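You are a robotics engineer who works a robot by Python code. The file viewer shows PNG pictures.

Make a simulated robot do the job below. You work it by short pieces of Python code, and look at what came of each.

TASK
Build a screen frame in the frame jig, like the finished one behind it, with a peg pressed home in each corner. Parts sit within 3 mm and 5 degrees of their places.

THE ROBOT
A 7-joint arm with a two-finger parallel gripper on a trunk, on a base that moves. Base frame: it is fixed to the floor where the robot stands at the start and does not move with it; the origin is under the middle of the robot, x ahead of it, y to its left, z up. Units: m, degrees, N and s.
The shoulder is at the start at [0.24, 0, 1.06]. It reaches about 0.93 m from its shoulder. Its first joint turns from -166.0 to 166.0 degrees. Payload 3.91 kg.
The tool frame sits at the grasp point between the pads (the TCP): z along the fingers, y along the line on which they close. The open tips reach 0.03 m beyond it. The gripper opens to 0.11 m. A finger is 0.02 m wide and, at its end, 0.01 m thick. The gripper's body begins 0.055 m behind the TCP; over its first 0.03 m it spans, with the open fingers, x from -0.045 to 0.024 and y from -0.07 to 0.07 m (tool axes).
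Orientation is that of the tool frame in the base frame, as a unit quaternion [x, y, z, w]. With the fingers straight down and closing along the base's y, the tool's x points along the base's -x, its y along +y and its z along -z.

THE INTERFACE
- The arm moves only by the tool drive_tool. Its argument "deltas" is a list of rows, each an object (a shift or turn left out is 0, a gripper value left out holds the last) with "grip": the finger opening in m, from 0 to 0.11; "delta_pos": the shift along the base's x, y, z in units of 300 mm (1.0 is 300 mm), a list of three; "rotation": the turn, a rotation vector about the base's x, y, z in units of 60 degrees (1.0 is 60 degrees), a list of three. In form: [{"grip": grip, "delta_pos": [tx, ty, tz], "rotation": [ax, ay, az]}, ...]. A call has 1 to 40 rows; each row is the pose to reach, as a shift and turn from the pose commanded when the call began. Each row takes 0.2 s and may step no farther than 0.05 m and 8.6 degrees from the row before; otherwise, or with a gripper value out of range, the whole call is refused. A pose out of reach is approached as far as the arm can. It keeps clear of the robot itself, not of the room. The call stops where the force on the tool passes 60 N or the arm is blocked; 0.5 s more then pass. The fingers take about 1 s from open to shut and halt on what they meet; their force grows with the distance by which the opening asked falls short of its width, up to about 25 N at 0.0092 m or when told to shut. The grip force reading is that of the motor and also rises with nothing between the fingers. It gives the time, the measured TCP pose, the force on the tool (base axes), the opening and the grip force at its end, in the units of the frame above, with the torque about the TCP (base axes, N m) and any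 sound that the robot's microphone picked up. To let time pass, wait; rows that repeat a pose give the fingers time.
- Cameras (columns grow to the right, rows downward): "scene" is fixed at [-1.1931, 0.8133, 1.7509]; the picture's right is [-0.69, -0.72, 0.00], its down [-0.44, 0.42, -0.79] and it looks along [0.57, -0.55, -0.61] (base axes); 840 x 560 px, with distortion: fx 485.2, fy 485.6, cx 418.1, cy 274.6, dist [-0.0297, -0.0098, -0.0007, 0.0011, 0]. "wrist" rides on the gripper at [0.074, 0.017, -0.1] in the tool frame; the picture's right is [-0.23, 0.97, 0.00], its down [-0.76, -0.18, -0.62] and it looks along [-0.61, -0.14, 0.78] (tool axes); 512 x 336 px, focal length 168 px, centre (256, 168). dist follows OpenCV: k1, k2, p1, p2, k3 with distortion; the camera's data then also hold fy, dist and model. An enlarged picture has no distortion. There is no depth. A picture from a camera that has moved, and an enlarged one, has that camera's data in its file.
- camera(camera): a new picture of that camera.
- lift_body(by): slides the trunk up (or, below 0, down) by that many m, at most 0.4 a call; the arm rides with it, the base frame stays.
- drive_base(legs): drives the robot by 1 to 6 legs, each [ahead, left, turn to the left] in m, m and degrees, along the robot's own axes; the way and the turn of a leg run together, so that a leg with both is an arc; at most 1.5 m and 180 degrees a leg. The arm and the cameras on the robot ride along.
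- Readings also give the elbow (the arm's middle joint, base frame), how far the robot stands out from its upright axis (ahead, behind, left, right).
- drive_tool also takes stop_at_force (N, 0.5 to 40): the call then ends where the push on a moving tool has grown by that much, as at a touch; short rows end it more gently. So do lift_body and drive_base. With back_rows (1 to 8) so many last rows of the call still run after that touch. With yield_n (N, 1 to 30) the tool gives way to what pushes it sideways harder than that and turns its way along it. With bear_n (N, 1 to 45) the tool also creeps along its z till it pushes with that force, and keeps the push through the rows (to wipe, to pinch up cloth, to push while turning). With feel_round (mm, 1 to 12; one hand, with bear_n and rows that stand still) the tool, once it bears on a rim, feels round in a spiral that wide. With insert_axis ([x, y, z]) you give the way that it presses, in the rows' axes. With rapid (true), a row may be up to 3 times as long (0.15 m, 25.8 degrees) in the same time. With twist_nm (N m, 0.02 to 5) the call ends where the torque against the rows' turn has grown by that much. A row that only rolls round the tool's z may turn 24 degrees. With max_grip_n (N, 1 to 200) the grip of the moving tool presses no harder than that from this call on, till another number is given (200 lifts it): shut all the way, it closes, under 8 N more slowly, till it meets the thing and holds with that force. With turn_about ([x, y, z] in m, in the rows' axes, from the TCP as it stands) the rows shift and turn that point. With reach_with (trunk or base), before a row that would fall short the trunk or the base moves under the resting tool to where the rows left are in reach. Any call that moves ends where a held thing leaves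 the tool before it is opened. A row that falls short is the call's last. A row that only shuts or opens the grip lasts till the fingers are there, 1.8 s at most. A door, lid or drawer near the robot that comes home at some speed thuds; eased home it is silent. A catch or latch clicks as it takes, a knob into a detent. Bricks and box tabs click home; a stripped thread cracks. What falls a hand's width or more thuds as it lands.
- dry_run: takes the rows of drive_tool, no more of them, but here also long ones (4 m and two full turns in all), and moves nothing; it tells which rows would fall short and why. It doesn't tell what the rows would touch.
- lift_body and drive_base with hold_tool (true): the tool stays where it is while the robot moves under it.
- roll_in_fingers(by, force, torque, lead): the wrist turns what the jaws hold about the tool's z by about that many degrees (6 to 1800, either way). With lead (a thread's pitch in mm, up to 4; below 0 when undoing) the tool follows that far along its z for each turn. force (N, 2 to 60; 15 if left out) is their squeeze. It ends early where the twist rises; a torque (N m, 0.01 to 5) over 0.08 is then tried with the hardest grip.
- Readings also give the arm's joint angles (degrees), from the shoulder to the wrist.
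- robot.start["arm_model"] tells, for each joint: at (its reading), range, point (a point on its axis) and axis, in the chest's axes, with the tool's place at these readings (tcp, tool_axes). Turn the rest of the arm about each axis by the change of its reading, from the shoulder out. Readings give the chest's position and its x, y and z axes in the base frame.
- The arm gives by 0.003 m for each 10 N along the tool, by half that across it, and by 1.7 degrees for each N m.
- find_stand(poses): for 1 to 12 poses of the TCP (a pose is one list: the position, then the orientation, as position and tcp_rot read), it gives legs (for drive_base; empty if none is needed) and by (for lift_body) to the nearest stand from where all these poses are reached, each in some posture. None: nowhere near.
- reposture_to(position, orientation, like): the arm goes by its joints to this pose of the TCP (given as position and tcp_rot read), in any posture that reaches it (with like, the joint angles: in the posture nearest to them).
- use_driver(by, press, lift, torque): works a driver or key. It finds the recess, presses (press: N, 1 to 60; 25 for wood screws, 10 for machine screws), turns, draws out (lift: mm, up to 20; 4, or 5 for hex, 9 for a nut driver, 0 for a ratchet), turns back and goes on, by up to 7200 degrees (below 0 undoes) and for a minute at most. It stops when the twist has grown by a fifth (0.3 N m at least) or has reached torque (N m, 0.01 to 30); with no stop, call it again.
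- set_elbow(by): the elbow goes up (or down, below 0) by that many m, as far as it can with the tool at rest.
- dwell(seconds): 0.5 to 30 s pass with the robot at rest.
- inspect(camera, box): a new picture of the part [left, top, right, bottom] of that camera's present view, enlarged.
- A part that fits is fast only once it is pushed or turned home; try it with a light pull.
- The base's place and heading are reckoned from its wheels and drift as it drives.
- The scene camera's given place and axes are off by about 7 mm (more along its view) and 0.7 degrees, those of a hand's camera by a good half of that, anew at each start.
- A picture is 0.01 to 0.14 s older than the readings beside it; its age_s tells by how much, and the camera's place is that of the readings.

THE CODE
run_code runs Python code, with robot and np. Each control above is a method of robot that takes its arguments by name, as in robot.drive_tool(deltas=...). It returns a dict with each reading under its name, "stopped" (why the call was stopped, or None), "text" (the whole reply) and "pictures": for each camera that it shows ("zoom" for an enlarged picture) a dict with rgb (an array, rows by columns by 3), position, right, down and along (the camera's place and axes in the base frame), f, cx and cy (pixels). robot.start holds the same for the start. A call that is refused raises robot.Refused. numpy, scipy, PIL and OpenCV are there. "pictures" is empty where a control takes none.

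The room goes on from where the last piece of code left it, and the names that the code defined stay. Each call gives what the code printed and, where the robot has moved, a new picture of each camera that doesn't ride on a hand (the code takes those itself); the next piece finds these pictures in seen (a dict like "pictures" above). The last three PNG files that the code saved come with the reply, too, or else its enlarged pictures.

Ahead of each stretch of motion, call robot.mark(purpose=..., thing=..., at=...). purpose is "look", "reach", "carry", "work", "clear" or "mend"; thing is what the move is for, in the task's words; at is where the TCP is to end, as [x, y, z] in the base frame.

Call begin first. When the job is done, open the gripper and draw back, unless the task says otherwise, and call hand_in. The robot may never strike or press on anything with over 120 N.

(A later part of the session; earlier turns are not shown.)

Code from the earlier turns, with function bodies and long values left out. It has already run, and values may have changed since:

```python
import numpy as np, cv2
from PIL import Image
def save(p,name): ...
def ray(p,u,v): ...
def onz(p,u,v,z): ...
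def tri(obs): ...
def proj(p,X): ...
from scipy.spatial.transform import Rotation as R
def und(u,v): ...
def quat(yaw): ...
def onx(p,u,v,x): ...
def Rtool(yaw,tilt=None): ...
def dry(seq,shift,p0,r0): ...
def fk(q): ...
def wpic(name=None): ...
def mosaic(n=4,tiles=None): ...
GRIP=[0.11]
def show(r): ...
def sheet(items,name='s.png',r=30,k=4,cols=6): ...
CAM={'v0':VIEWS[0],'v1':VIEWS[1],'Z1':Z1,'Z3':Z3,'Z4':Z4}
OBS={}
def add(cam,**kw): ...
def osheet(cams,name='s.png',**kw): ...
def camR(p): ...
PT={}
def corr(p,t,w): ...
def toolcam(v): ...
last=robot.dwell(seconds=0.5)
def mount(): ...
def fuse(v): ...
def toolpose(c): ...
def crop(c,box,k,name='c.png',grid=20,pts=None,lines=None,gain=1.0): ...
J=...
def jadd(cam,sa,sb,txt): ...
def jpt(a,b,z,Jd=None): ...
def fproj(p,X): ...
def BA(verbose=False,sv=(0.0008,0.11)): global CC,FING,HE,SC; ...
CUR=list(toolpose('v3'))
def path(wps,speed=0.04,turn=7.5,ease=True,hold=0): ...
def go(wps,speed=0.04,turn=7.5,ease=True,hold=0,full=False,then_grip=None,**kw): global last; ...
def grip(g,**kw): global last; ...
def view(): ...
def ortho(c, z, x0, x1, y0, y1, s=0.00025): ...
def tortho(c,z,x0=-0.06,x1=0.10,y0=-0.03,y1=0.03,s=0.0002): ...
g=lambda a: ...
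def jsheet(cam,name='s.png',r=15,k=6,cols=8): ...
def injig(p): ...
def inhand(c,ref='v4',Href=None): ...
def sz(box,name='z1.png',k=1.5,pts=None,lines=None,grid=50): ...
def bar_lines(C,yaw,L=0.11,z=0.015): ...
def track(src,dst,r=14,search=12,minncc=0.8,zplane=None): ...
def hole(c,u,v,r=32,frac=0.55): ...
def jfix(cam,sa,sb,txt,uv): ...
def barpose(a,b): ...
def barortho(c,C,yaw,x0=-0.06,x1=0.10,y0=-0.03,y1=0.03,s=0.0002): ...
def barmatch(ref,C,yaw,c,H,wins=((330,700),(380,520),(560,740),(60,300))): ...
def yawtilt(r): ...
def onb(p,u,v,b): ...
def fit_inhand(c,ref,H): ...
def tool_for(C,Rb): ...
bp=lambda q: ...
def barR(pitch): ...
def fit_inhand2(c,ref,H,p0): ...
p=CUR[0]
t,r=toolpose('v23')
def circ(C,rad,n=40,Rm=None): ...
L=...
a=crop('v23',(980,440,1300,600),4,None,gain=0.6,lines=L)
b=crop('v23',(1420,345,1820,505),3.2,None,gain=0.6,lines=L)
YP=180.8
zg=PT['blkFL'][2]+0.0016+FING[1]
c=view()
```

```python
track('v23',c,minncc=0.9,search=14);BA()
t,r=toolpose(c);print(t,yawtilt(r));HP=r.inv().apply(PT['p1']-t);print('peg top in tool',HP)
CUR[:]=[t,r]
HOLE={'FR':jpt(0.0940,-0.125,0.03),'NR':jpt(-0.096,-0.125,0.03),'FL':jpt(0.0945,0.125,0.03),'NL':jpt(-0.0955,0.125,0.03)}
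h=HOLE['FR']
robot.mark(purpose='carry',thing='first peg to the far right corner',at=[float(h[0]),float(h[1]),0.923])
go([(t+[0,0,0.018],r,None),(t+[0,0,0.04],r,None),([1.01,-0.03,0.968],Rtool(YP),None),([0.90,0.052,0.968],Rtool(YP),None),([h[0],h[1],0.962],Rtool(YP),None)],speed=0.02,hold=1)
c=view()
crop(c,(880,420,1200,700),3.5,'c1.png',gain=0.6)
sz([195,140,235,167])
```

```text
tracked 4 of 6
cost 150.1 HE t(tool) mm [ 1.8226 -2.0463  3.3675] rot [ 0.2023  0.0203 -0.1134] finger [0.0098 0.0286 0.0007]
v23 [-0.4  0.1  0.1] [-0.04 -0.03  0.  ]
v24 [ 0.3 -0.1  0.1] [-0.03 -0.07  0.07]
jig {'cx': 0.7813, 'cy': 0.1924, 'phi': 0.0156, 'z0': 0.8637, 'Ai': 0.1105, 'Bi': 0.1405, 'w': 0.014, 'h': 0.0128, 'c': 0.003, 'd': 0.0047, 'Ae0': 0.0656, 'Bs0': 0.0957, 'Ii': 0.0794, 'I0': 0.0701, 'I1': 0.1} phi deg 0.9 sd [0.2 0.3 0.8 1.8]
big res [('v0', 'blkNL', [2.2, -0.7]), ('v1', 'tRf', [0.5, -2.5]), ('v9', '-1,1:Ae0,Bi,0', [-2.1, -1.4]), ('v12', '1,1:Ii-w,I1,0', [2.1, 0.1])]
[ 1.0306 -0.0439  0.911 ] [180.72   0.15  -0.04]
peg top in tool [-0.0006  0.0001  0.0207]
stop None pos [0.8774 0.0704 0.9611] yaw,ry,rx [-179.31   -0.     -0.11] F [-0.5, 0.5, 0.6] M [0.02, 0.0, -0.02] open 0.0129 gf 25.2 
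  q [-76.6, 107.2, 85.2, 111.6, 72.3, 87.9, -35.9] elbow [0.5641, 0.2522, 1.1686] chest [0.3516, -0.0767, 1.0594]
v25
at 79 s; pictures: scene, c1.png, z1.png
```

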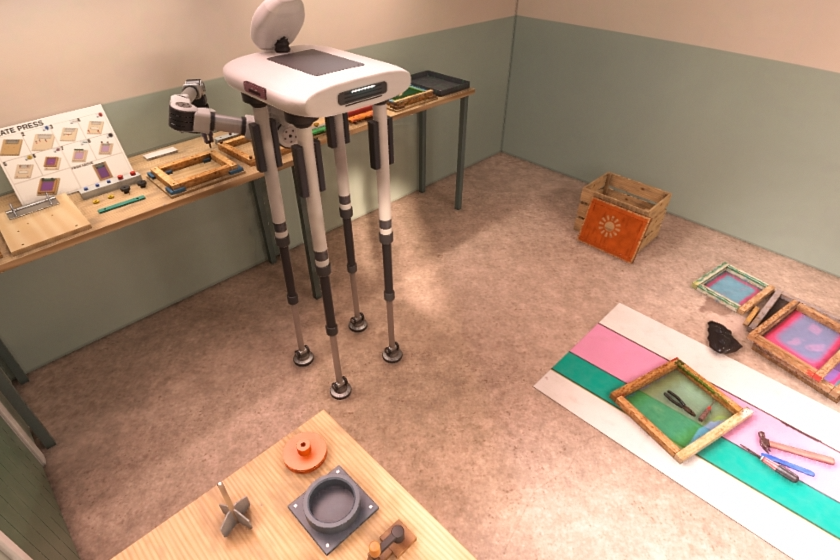

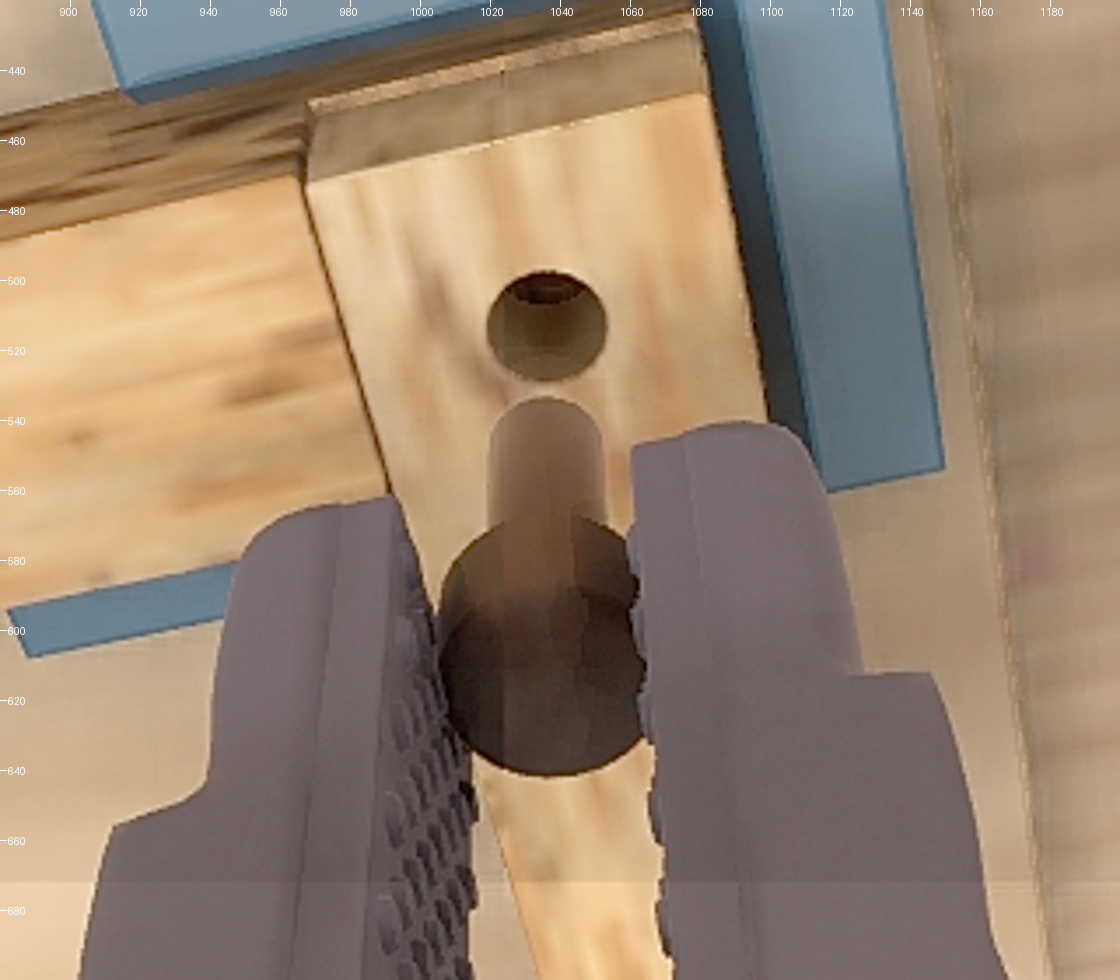

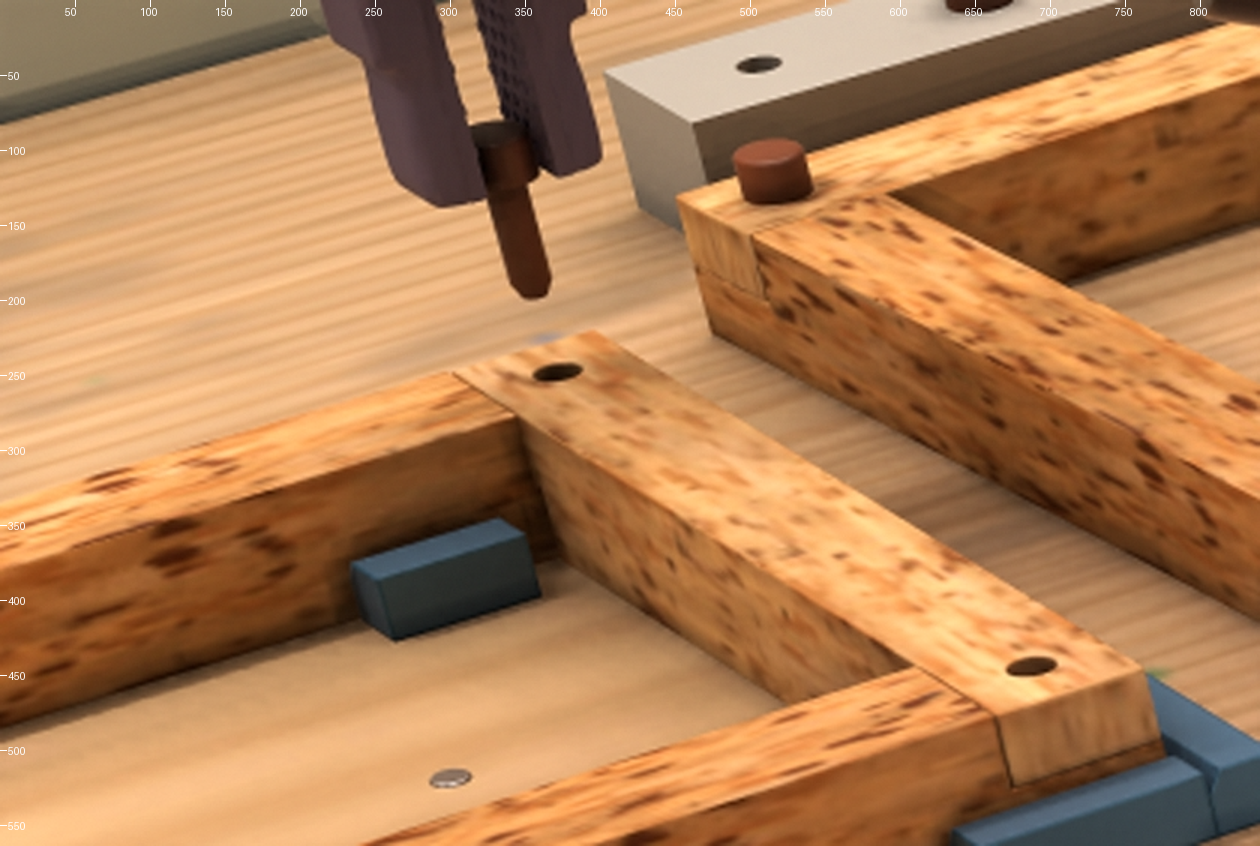

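View /workdir/runs/start0/view25.jpg

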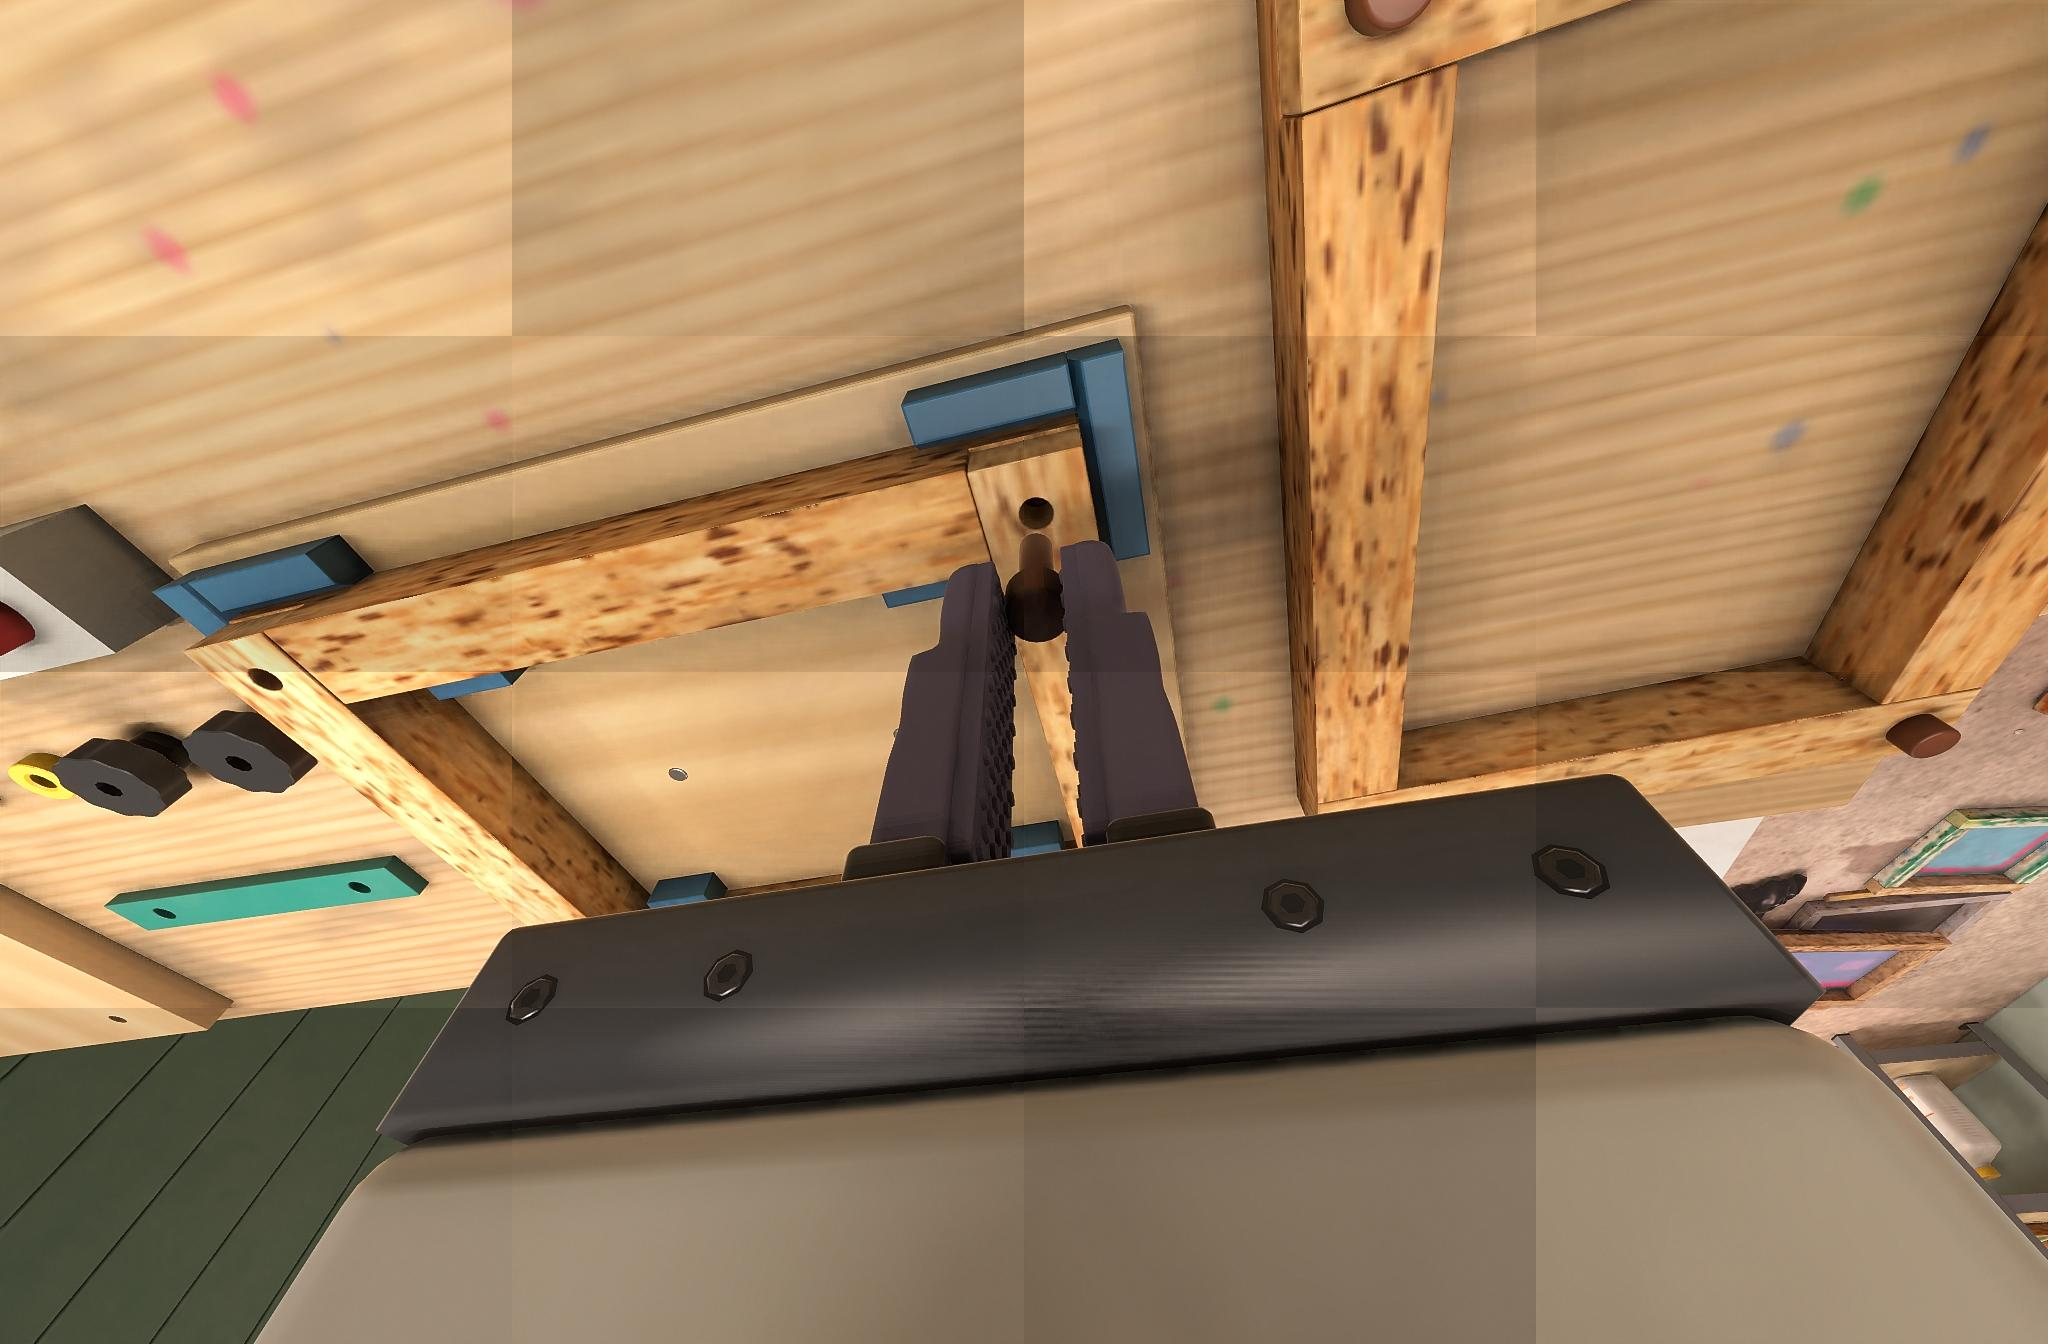

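```python
add('v25',sL=(678,774.5),k1=(239,764),k2=(109,789),t2=(164,913),t3=(386,870),t4=(416,898))
jadd('v25',1,-1,"Ai+w,Bi+w,h:1123,350;Ai+w,Bi+w,0:1118,338.5;Ae0,Bi+w,h:1150,553.7;Ai+w,Bs0,h:901,406;Ii-w,I0,h:888.6,608")
jadd('v25',1,1,"Ai+w,Bs0,0:340,535;Ai,Bs0,0:374,571;Ai+w,Bi+w,h:152,594")
jadd('v25',-1,1,"Ii-w,I0,0:713,872;Ii-w,I1,0:655,881")
BA()
t,r=toolpose('v25');print(t,yawtilt(r))
zt=J['z0']+0.03
for n,uv in (('FR',(1036,513.3)),('FL',(265,679))):
    q,ax=hole('v25',*uv,r=22 if n=='FR' else 30,frac=0.6);HOLE[n]=onz(CC['v25'],*(uv if n=='FR' else q),zt);print(n,q,ax,injig(HOLE[n]))
HP=np.array([-0.0006,0.0001,0.0207])
def peg_lines(t,r,HP,Ls=0.024,Rp=None):
    Rp=Rp or R.identity();rr=r*Rp;T=t+r.apply(HP)
    return circ(T+rr.apply([0,0,0.001]),0.007,Rm=rr)+circ(T+rr.apply([0,0,0.009]),0.007,Rm=rr)+circ(T+rr.apply([0,0,0.009+Ls-0.003]),0.004,Rm=rr)+circ(T+rr.apply([0,0,0.009+Ls]),0.0025,Rm=rr)
L=peg_lines(t,r,HP)+circ(HOLE['FR'],0.0045)
a=crop('v25',(980,485,1095,650),5,None,gain=0.6,lines=L)
CC['ZS']=corr(CAM['ZS'],SC[:3],SC[3:])
b=crop('ZS',(290,100,415,265),5,None,gain=0.6,lines=L)
Image.fromarray(np.hstack([np.asarray(a),np.asarray(b)])).save('c1.png')
print('hole in tool',r.inv().apply(HOLE['FR']-t))
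```

```text
cost 181.6 HE t(tool) mm [ 1.8116 -2.0506  3.3695] rot [ 0.2071  0.0222 -0.1169] finger [0.0098 0.0286 0.0007]
v24 [ 0.2 -0.1  0.1] [-0.03 -0.07  0.07]
v25 [ 0.4  0.5 -0.9] [ 0.1  -0.03 -0.  ]
jig {'cx': 0.7813, 'cy': 0.1924, 'phi': 0.0157, 'z0': 0.8637, 'Ai': 0.1105, 'Bi': 0.1405, 'w': 0.0139, 'h': 0.0128, 'c': 0.003, 'd': 0.0047, 'Ae0': 0.0656, 'Bs0': 0.0956, 'Ii': 0.0794, 'I0': 0.0701, 'I1': 0.1} phi deg 0.9 sd [0.2 0.2 0.7 1.8]
big res [('v0', 'blkNL', [2.2, -0.7]), ('v1', 'tRf', [0.5, -2.5]), ('v25', 't3', [-1.1, -3.0]), ('v25', 't4', [3.6, -2.6]), ('v9', '-1,1:Ae0,Bi,0', [-2.1, -1.4]), ('v12', '1,1:Ii-w,I1,0', [2.1, 0.2]), ('v25', '-1,1:Ii-w,I1,0', [3.1, 0.2])]
[0.8776 0.0694 0.9623] [180.66  -0.13  -0.08]
FR (1036.291114807129, 513.6551685333252) [32.1959 34.5922] [ 0.0944 -0.1251  0.03  ]
FL (265.0466423034668, 679.5037097930908) [16.3238 37.9993] [0.0953 0.1244 0.03  ]
hole in tool [-0.0001  0.0004  0.0687]
at 79 s; pictures: c1.png
```

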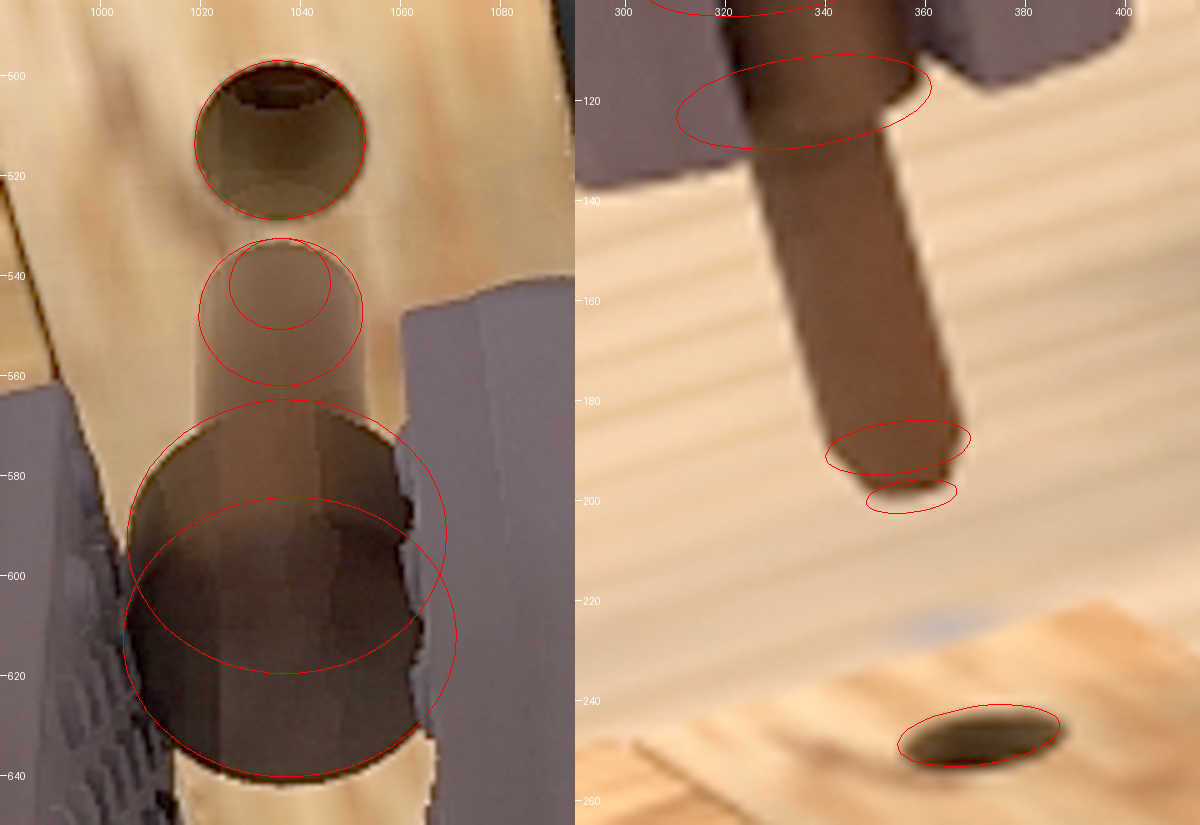

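```python
for k in ('t3','t4'): del OBS[('v25',k)]
jfix('v25',-1,1,'Ii-w,I1,0',None)
CUR[:]=[t,r]
HP=np.array([-0.0007,0.0001,0.0207])
Rv=Rtool(YP)
home=HOLE['FR']+[0,0,0.009]-Rv.apply(HP);print(home)
robot.mark(purpose='work',thing='press the first peg home in the far right corner',at=[float(a) for a in home])
go([(home+[0,0,0.028],Rv,None),(home+[0,0,-0.002],Rv,None)],speed=0.0045,stop_at_force=8,full=False)
sz([195,140,235,167])
```

```text
[0.8784 0.069  0.9234]
stop stopped in row 10: the force on the tool changed by as much as was asked; the commanded pose now lies on the row's line, as far along as the tool got pos [0.8768 0.0698 0.9305] yaw,ry,rx [-179.31   -0.     -0.11] F [-0.5, -1.3, -0.4] M [0.0, 0.03, 0.0] open 0.0129 gf 25.0 
  q [-76.4, 105.2, 88.5, 112.8, 75.3, 85.5, -36.6] elbow [0.565, 0.2539, 1.1549] chest [0.3515, -0.0767, 1.0593]
t: 81.3
position: [0.8768, 0.0698, 0.9305]
tcp_rot: [1.0, 0.006, 0.0, 0.001]
wrist_force: [-0.5, -1.3, -0.4]
moment: [0.0, 0.03, 0.0]
opening: 0.0129
grip_force: 25.0
joint angles: [-76.4, 105.2, 88.5, 112.8, 75.3, 85.5, -36.6]
elbow: [0.565, 0.2539, 1.1549]
joints allow a turn about the tool's z of: [210.0, -110.0]
trunk travel left (down, up): [-0.574, 0.108]
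robot x, y, heading: [0.2107, -0.0787, 0.3]
stands out: [0.768, 0.34, 0.404, 0.34]
chest position: [0.3515, -0.0767, 1.0593]
chest axes: [[1.0, 0.0036, 0.0001], [-0.0036, 1.0, 0.0], [-0.0001, 0.0, 1.0]]
stopped in row 10: the force on the tool changed by as much as was asked; the commanded pose now lies on the row's line, as far along as the tool got
at 81 s; pictures: scene, z1.png
```

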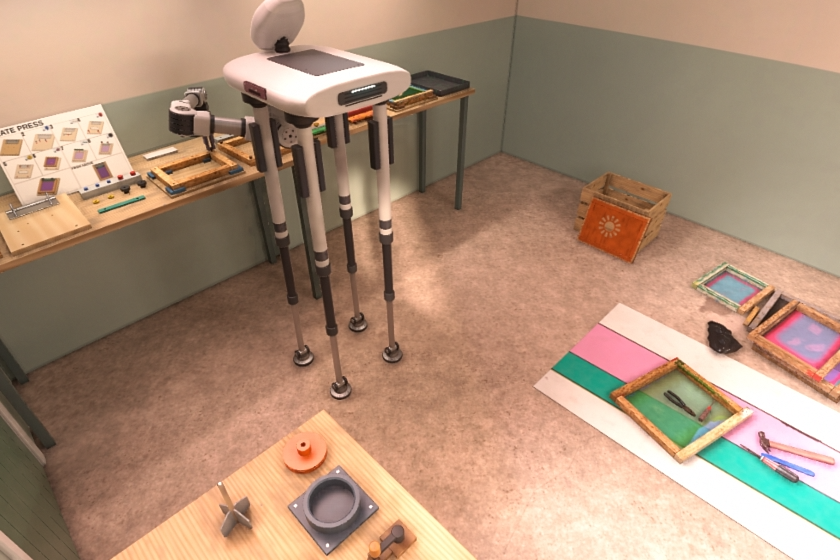

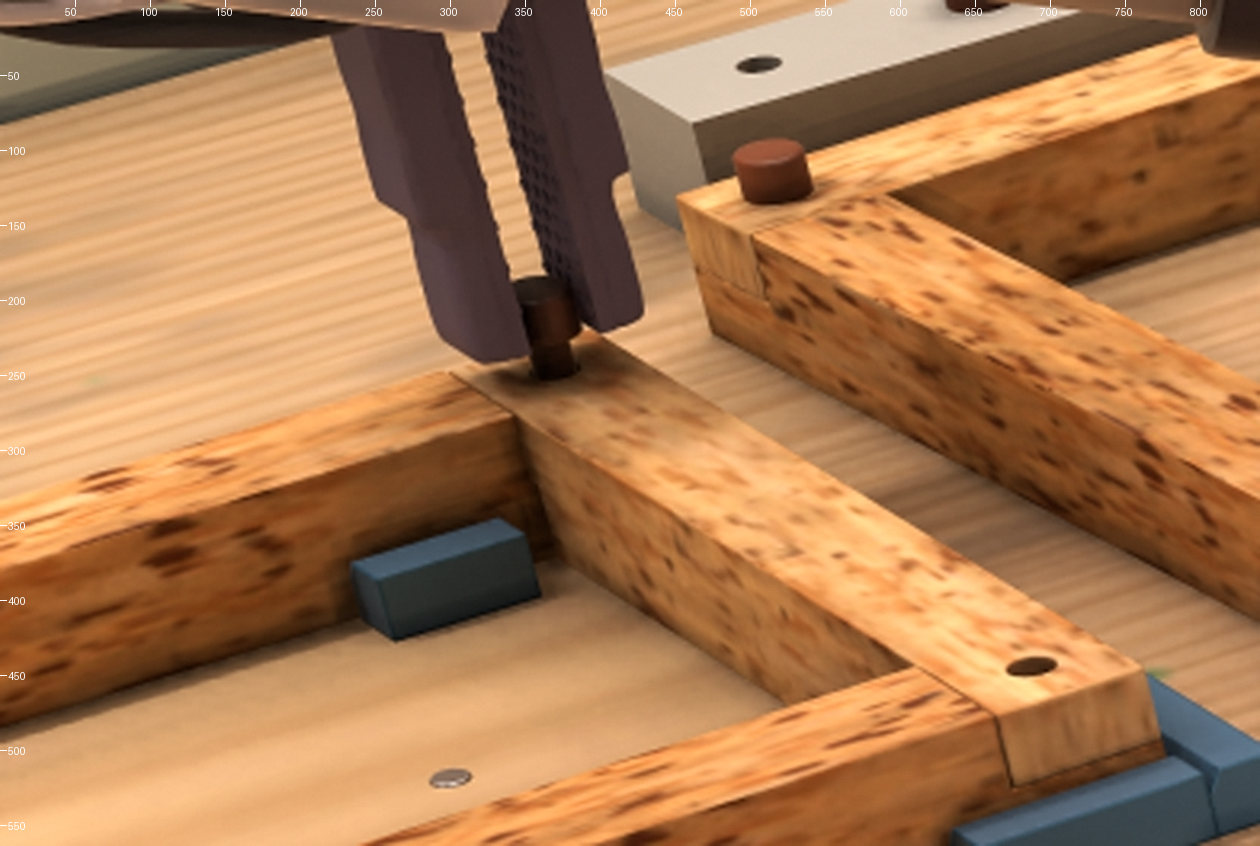

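```python
c=view();track('v25',c,minncc=0.88,search=14);BA()
t,r=toolpose(c);print(t,yawtilt(r))
print('peg top',injig(t+r.apply(HP)),'tip',injig(t+r.apply(HP+[0,0,0.032])))
L=peg_lines(t,r,HP,0.023)+circ(HOLE['FR'],0.0045)
crop(c,(900,440,1180,680),4,'c1.png',gain=0.6,lines=L)
```

```text
v26
tracked 10 of 13
cost 165.1 HE t(tool) mm [ 1.8414 -2.0498  3.347 ] rot [ 0.2048  0.0222 -0.1099] finger [0.0098 0.0286 0.0007]
v25 [ 0.3  0.1 -1. ] [-0.01 -0.01  0.01]
v26 [-0.6  0.   0.3] [0.   0.02 0.02]
jig {'cx': 0.7813, 'cy': 0.1924, 'phi': 0.0156, 'z0': 0.8637, 'Ai': 0.1106, 'Bi': 0.1405, 'w': 0.0139, 'h': 0.0128, 'c': 0.003, 'd': 0.0047, 'Ae0': 0.0656, 'Bs0': 0.0956, 'Ii': 0.0794, 'I0': 0.0701, 'I1': 0.1} phi deg 0.9 sd [0.2 0.2 0.7 1.8]
big res [('v0', 'blkNL', [2.1, -0.7]), ('v1', 'tRf', [0.5, -2.5]), ('v9', '-1,1:Ae0,Bi,0', [-2.2, -1.4]), ('v12', '1,1:Ii-w,I1,0', [2.1, 0.1]), ('v26', '1,-1:Ai+w,Bi+w,h', [0.7, 2.1])]
[0.8773 0.0693 0.931 ] [180.66  -0.01  -0.13]
peg top [ 0.0934 -0.1247  0.0466] tip [ 0.0934 -0.1248  0.0146]
at 81 s; pictures: c1.png
```

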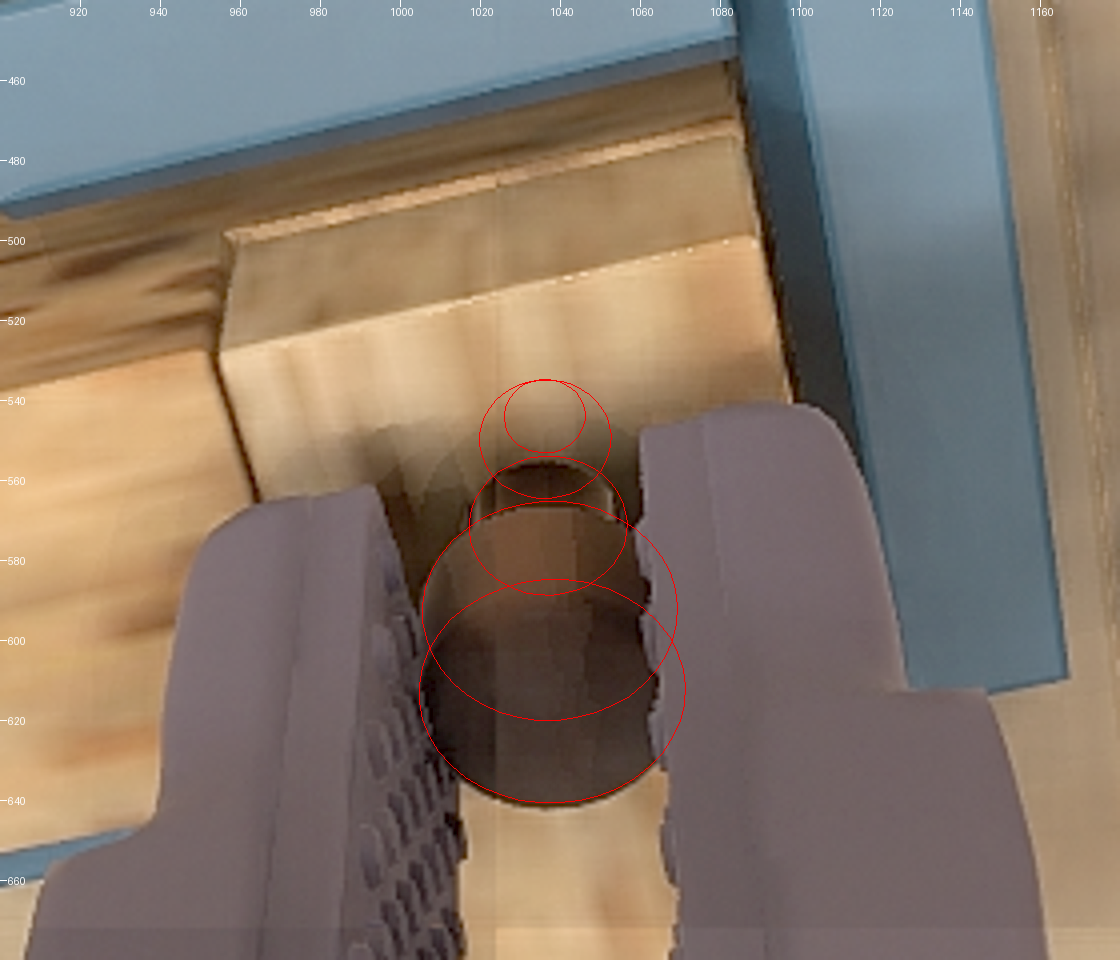

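```python
CUR[:]=[t,r]
home=jpt(0.0947,-0.1252,0.039)-Rv.apply(HP);print(home)
go([(np.r_[home[:2],t[2]-0.0005],Rv,None),(home+[0,0,-0.008],Rv,None)],speed=0.002,stop_at_force=25,full=True)
sz([195,140,235,167])
```

```text
[0.8786 0.0688 0.9234]
stop None pos [0.8804 0.0694 0.9217] yaw,ry,rx [-179.31   -0.23    0.12] F [-1.2, 1.8, 15.8] M [0.04, 0.05, -0.01] open 0.013 gf 24.5 
  q [-75.8, 104.7, 89.6, 112.7, 76.6, 84.7, -36.9] elbow [0.5708, 0.2548, 1.1513] chest [0.3492, -0.0777, 1.0597]
t: 83.6
position: [0.8804, 0.0694, 0.9217]
tcp_rot: [1.0, 0.006, 0.002, -0.001]
wrist_force: [-1.2, 1.8, 15.8]
moment: [0.04, 0.05, -0.01]
opening: 0.013
grip_force: 24.5
joint angles: [-75.8, 104.7, 89.6, 112.7, 76.6, 84.7, -36.9]
elbow: [0.5708, 0.2548, 1.1513]
joints allow a turn about the tool's z of: [210.0, -130.0]
trunk travel left (down, up): [-0.574, 0.108]
robot x, y, heading: [0.2107, -0.0787, 0.3]
stands out: [0.77, 0.34, 0.403, 0.34]
chest position: [0.3492, -0.0777, 1.0597]
chest axes: [[1.0, 0.0036, 0.0013], [-0.0036, 1.0, 0.0001], [-0.0013, -0.0002, 1.0]]
at 84 s; pictures: scene, z1.png
```

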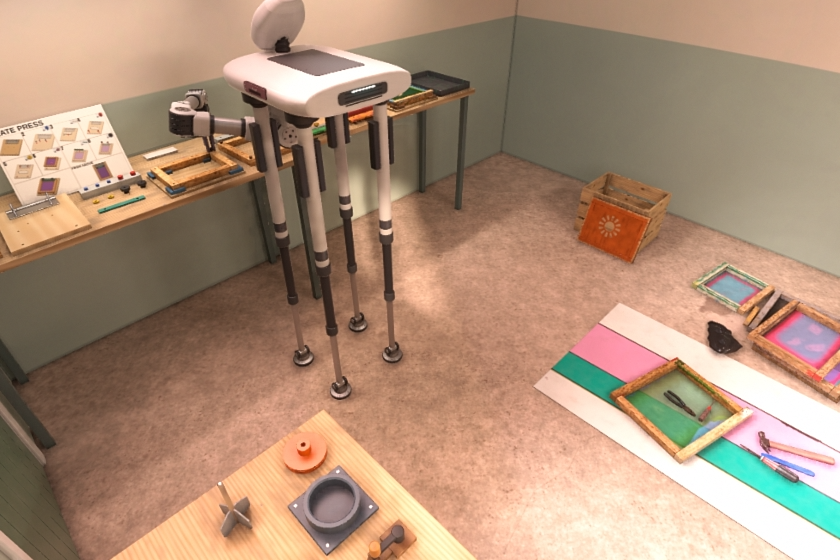

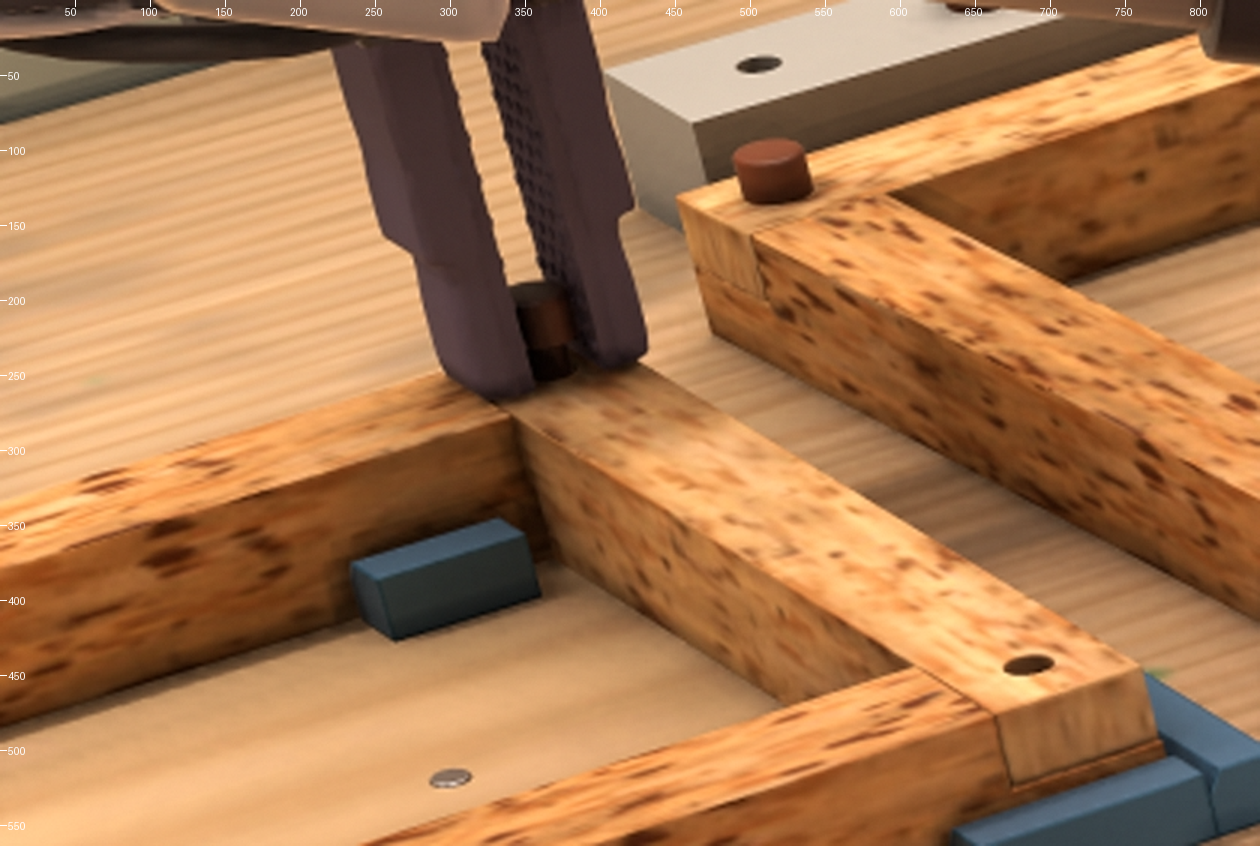

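```python
def rows_run(rows,**kw):
    global last
    last=robot.drive_tool(deltas=rows,**kw);show(last)
    for l in last['text'].split('\n'):
        if any(w in l.lower() for w in('sound','heard','click','stopped','mean force','short','sank','thud','crack')): print('  >',l)
    return last
def dz(z,g=None,x=0,y=0):
    d={'delta_pos':[float(x/0.3),float(y/0.3),float(z/0.3)]}
    if g is not None: d['grip']=float(g)
    return d
rows_run([dz(0.007,0),dz(0.007,0.022),dz(0.016,0.022,-0.0005),dz(0.025,0.022,-0.001),dz(0.026,0.022,-0.001),dz(0.026,0.0,-0.001)])
GRIP[0]=0.0;CUR[:]=[CUR[0]+[-0.001,0,0.026],CUR[1]]
c=view();track('v26',c,minncc=0.88,search=14);BA()
t,r=toolpose(c);print(t,yawtilt(r),'tips',injig(t+r.apply([0,0,FING[1]])))
h=jpt(0.0948,-0.125,0.03)
sz([195,140,235,167],lines=circ(h+[0,0,0.009],0.007)+circ(h+[0,0,0.015],0.007))
```

```text
stop None pos [0.8781 0.0698 0.9411] yaw,ry,rx [-178.97   -0.11    0.  ] F [-0.8, 0.0, 0.3] M [0.02, 0.0, -0.01] open 0.0 gf 19.6 
  q [-76.3, 106.0, 87.4, 112.2, 74.1, 86.2, -36.6] elbow [0.5665, 0.2525, 1.1586] chest [0.3514, -0.0756, 1.0593]
v27
tracked 10 of 10
cost 169.9 HE t(tool) mm [ 1.8502 -2.0575  3.3354] rot [ 0.2086  0.0251 -0.104 ] finger [0.0098 0.0286 0.0007]
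v26 [-0.6  0.1  0.3] [-0.    0.02  0.02]
v27 [-0.1 -0.3 -0.1] [0.03 0.03 0.09]
jig {'cx': 0.7813, 'cy': 0.1924, 'phi': 0.0156, 'z0': 0.8637, 'Ai': 0.1106, 'Bi': 0.1405, 'w': 0.0139, 'h': 0.0128, 'c': 0.003, 'd': 0.0047, 'Ae0': 0.0656, 'Bs0': 0.0956, 'Ii': 0.0794, 'I0': 0.0701, 'I1': 0.1} phi deg 0.9 sd [0.2 0.2 0.7 1.7]
big res [('v0', 'blkNL', [2.1, -0.7]), ('v1', 'tRf', [0.5, -2.5]), ('v9', '-1,1:Ae0,Bi,0', [-2.2, -1.4]), ('v12', '1,1:Ii-w,I1,0', [2.1, 0.1]), ('v26', '1,-1:Ai+w,Bi+w,h', [0.7, 2.1])]
[0.8785 0.069  0.9423] [180.93  -0.05  -0.13] tips [ 0.0953 -0.125   0.05  ]
at 86 s; pictures: scene, z1.png
```

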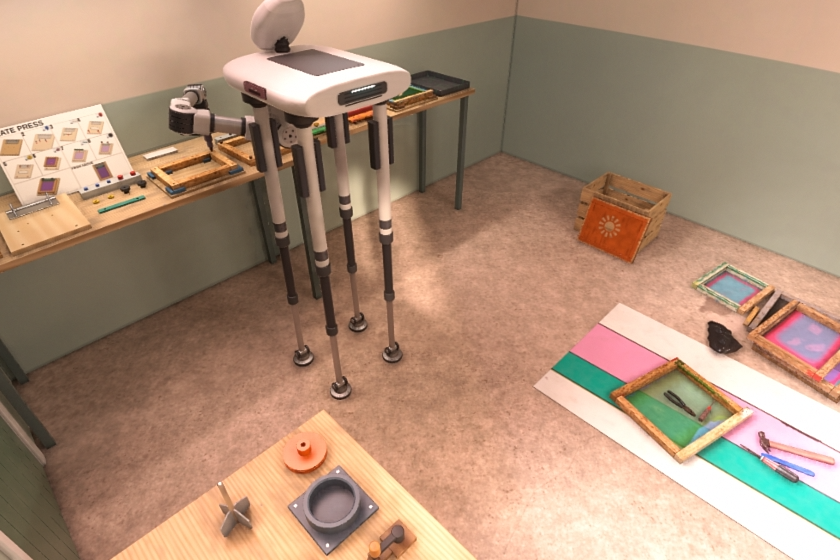

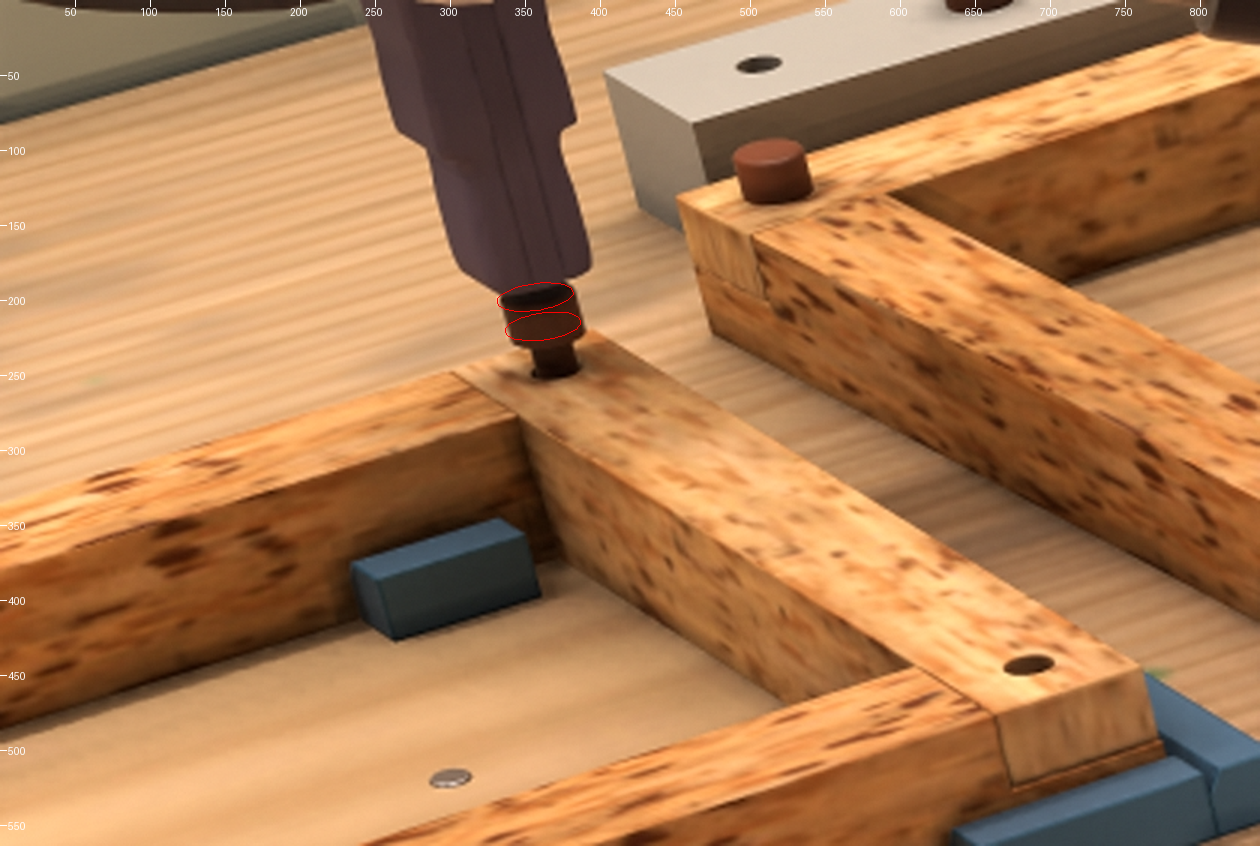

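```python
CUR[:]=[t,r]
zhome=J['z0']+0.039+FING[1];print(zhome)
go([([t[0]-0.0015,t[1],zhome-0.014],r,None)],speed=0.003,stop_at_force=35,full=True)
sz([195,140,235,167],lines=circ(h+[0,0,0.009],0.007)+circ(h,0.007))
```

```text
0.9313737803395694
stop None pos [0.8781 0.0681 0.9295] yaw,ry,rx [-178.97   -0.69    0.12] F [-0.8, 1.1, 30.4] M [0.09, 0.0, 0.0] open 0.0 gf 19.3 
  q [-76.3, 105.2, 88.7, 113.0, 75.8, 84.9, -37.1] elbow [0.5643, 0.2531, 1.153] chest [0.3493, -0.0763, 1.0599]
t: 87.9
position: [0.8781, 0.0681, 0.9295]
tcp_rot: [1.0, 0.009, 0.006, -0.001]
wrist_force: [-0.8, 1.1, 30.4]
moment: [0.09, 0.0, 0.0]
opening: 0.0
grip_force: 19.3
joint angles: [-76.3, 105.2, 88.7, 113.0, 75.8, 84.9, -37.1]
elbow: [0.5643, 0.2531, 1.153]
joints allow a turn about the tool's z of: [210.0, -130.0]
trunk travel left (down, up): [-0.574, 0.108]
robot x, y, heading: [0.2107, -0.0787, 0.3]
stands out: [0.766, 0.34, 0.403, 0.34]
chest position: [0.3493, -0.0763, 1.0599]
chest axes: [[1.0, 0.0035, 0.0023], [-0.0035, 1.0, 0.0004], [-0.0023, -0.0004, 1.0]]
heard: snap
at 88 s; pictures: scene, z1.png
```

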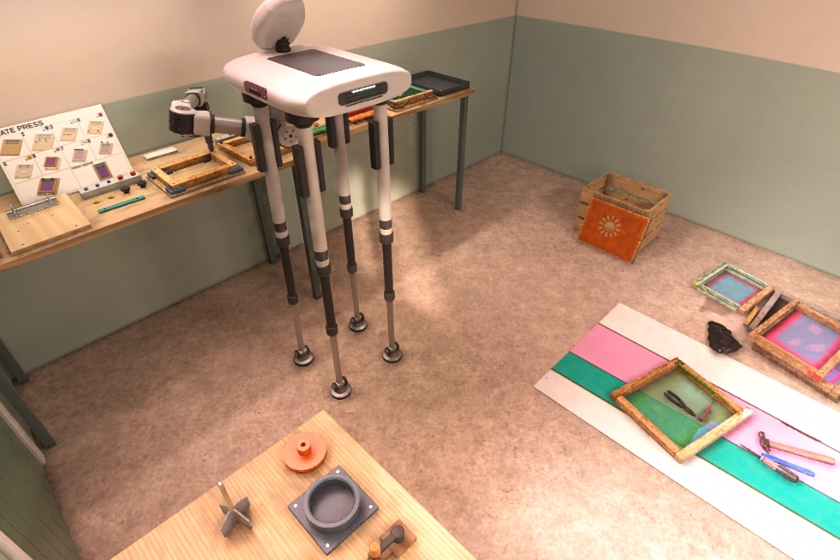

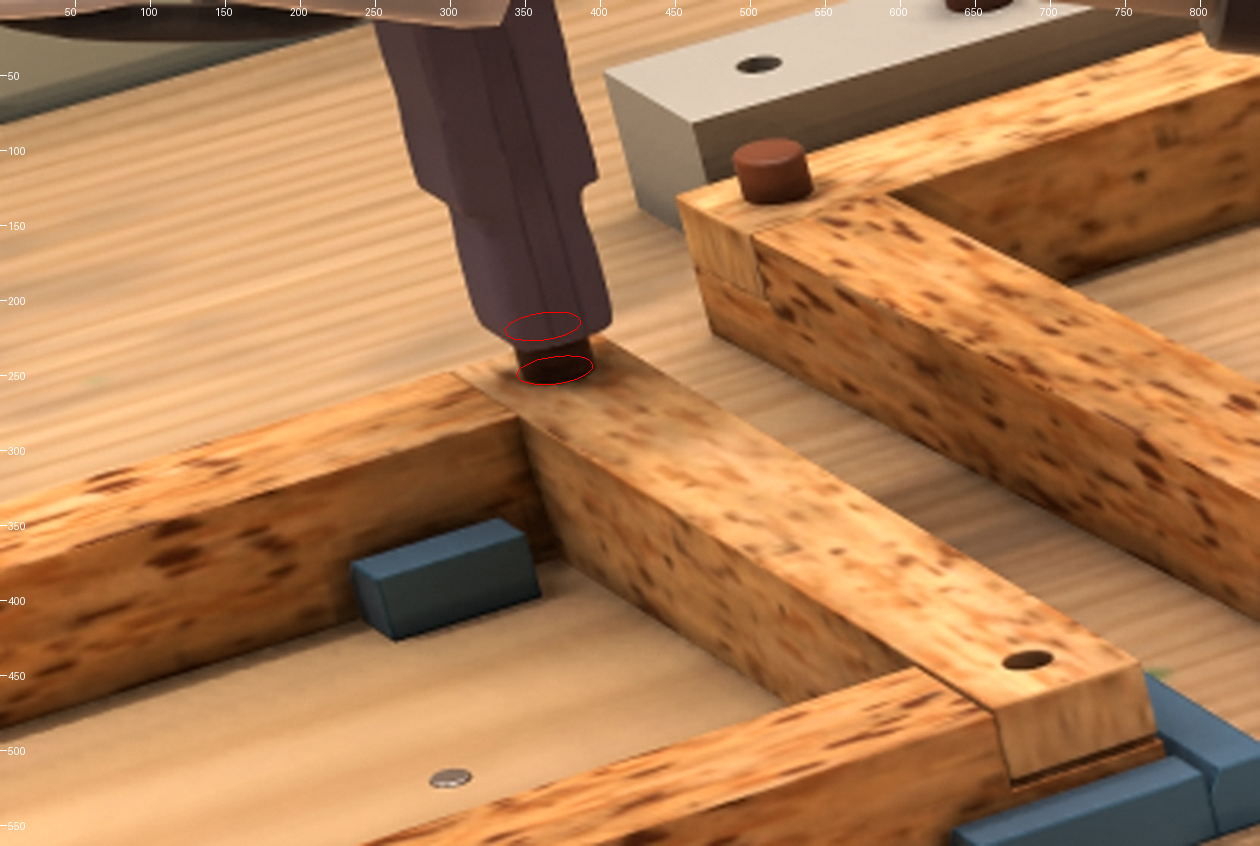

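```python
def regrip_and_pull(h):
    # from the pressed state: ease off, open, take the head, pull lightly
    p=CUR[0];zc=p[2];x=h[0]-p[0];y=h[1]-p[1]
    zup=zhome+0.002-zc;zg=J['z0']+0.03+0.002+FING[1]-zc
    rows_run([dz(zup*0.6,0),dz(zup,0,x,y),dz(zup,0.025,x,y),dz((zup+zg)/2,0.025,x,y),dz(zg,0.025,x,y),dz(zg,0.025,x,y),dz(zg,0.0,x,y)])
    CUR[0]=p+[x,y,zg];GRIP[0]=0.0
def shot(box):
    return robot.inspect(camera='scene',box=box)['pictures']['zoom']
regrip_and_pull(h)
s0=shot([195,140,235,167]);f0=last['wrist_force']
rows_run([dz(0.0012),dz(0.0025),dz(0.0025),dz(0.0025),dz(0.0025)],stop_at_force=5)
s1=shot([195,140,235,167])
Image.fromarray(np.vstack([s0['rgb'][150:,200:],s1['rgb'][150:,200:]])).resize((960,1242),Image.BICUBIC).save('c1.png')
```

```text
stop None pos [0.8775 0.07   0.9232] yaw,ry,rx [-179.08    0.     -0.  ] F [0.7, -0.9, -0.3] M [0.0, 0.02, 0.01] open 0.0126 gf 24.8 
  q [-76.2, 105.0, 89.4, 113.2, 76.0, 84.6, -37.2] elbow [0.567, 0.2495, 1.1531] chest [0.3508, -0.0766, 1.0587]
  > mean force: [0.19, 0.33, 0.21]
stop None pos [0.8781 0.0696 0.9245] yaw,ry,rx [-179.08   -0.12   -0.11] F [-0.7, -0.2, -1.8] M [-0.04, -0.02, -0.03] open 0.0125 gf 25.0 
  q [-76.3, 105.1, 89.2, 113.2, 75.9, 84.7, -37.1] elbow [0.567, 0.2495, 1.1531] chest [0.3509, -0.0765, 1.0586]
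  > mean force: [-0.25, 0.03, -1.81]
at 92 s; pictures: scene, c1.png
```

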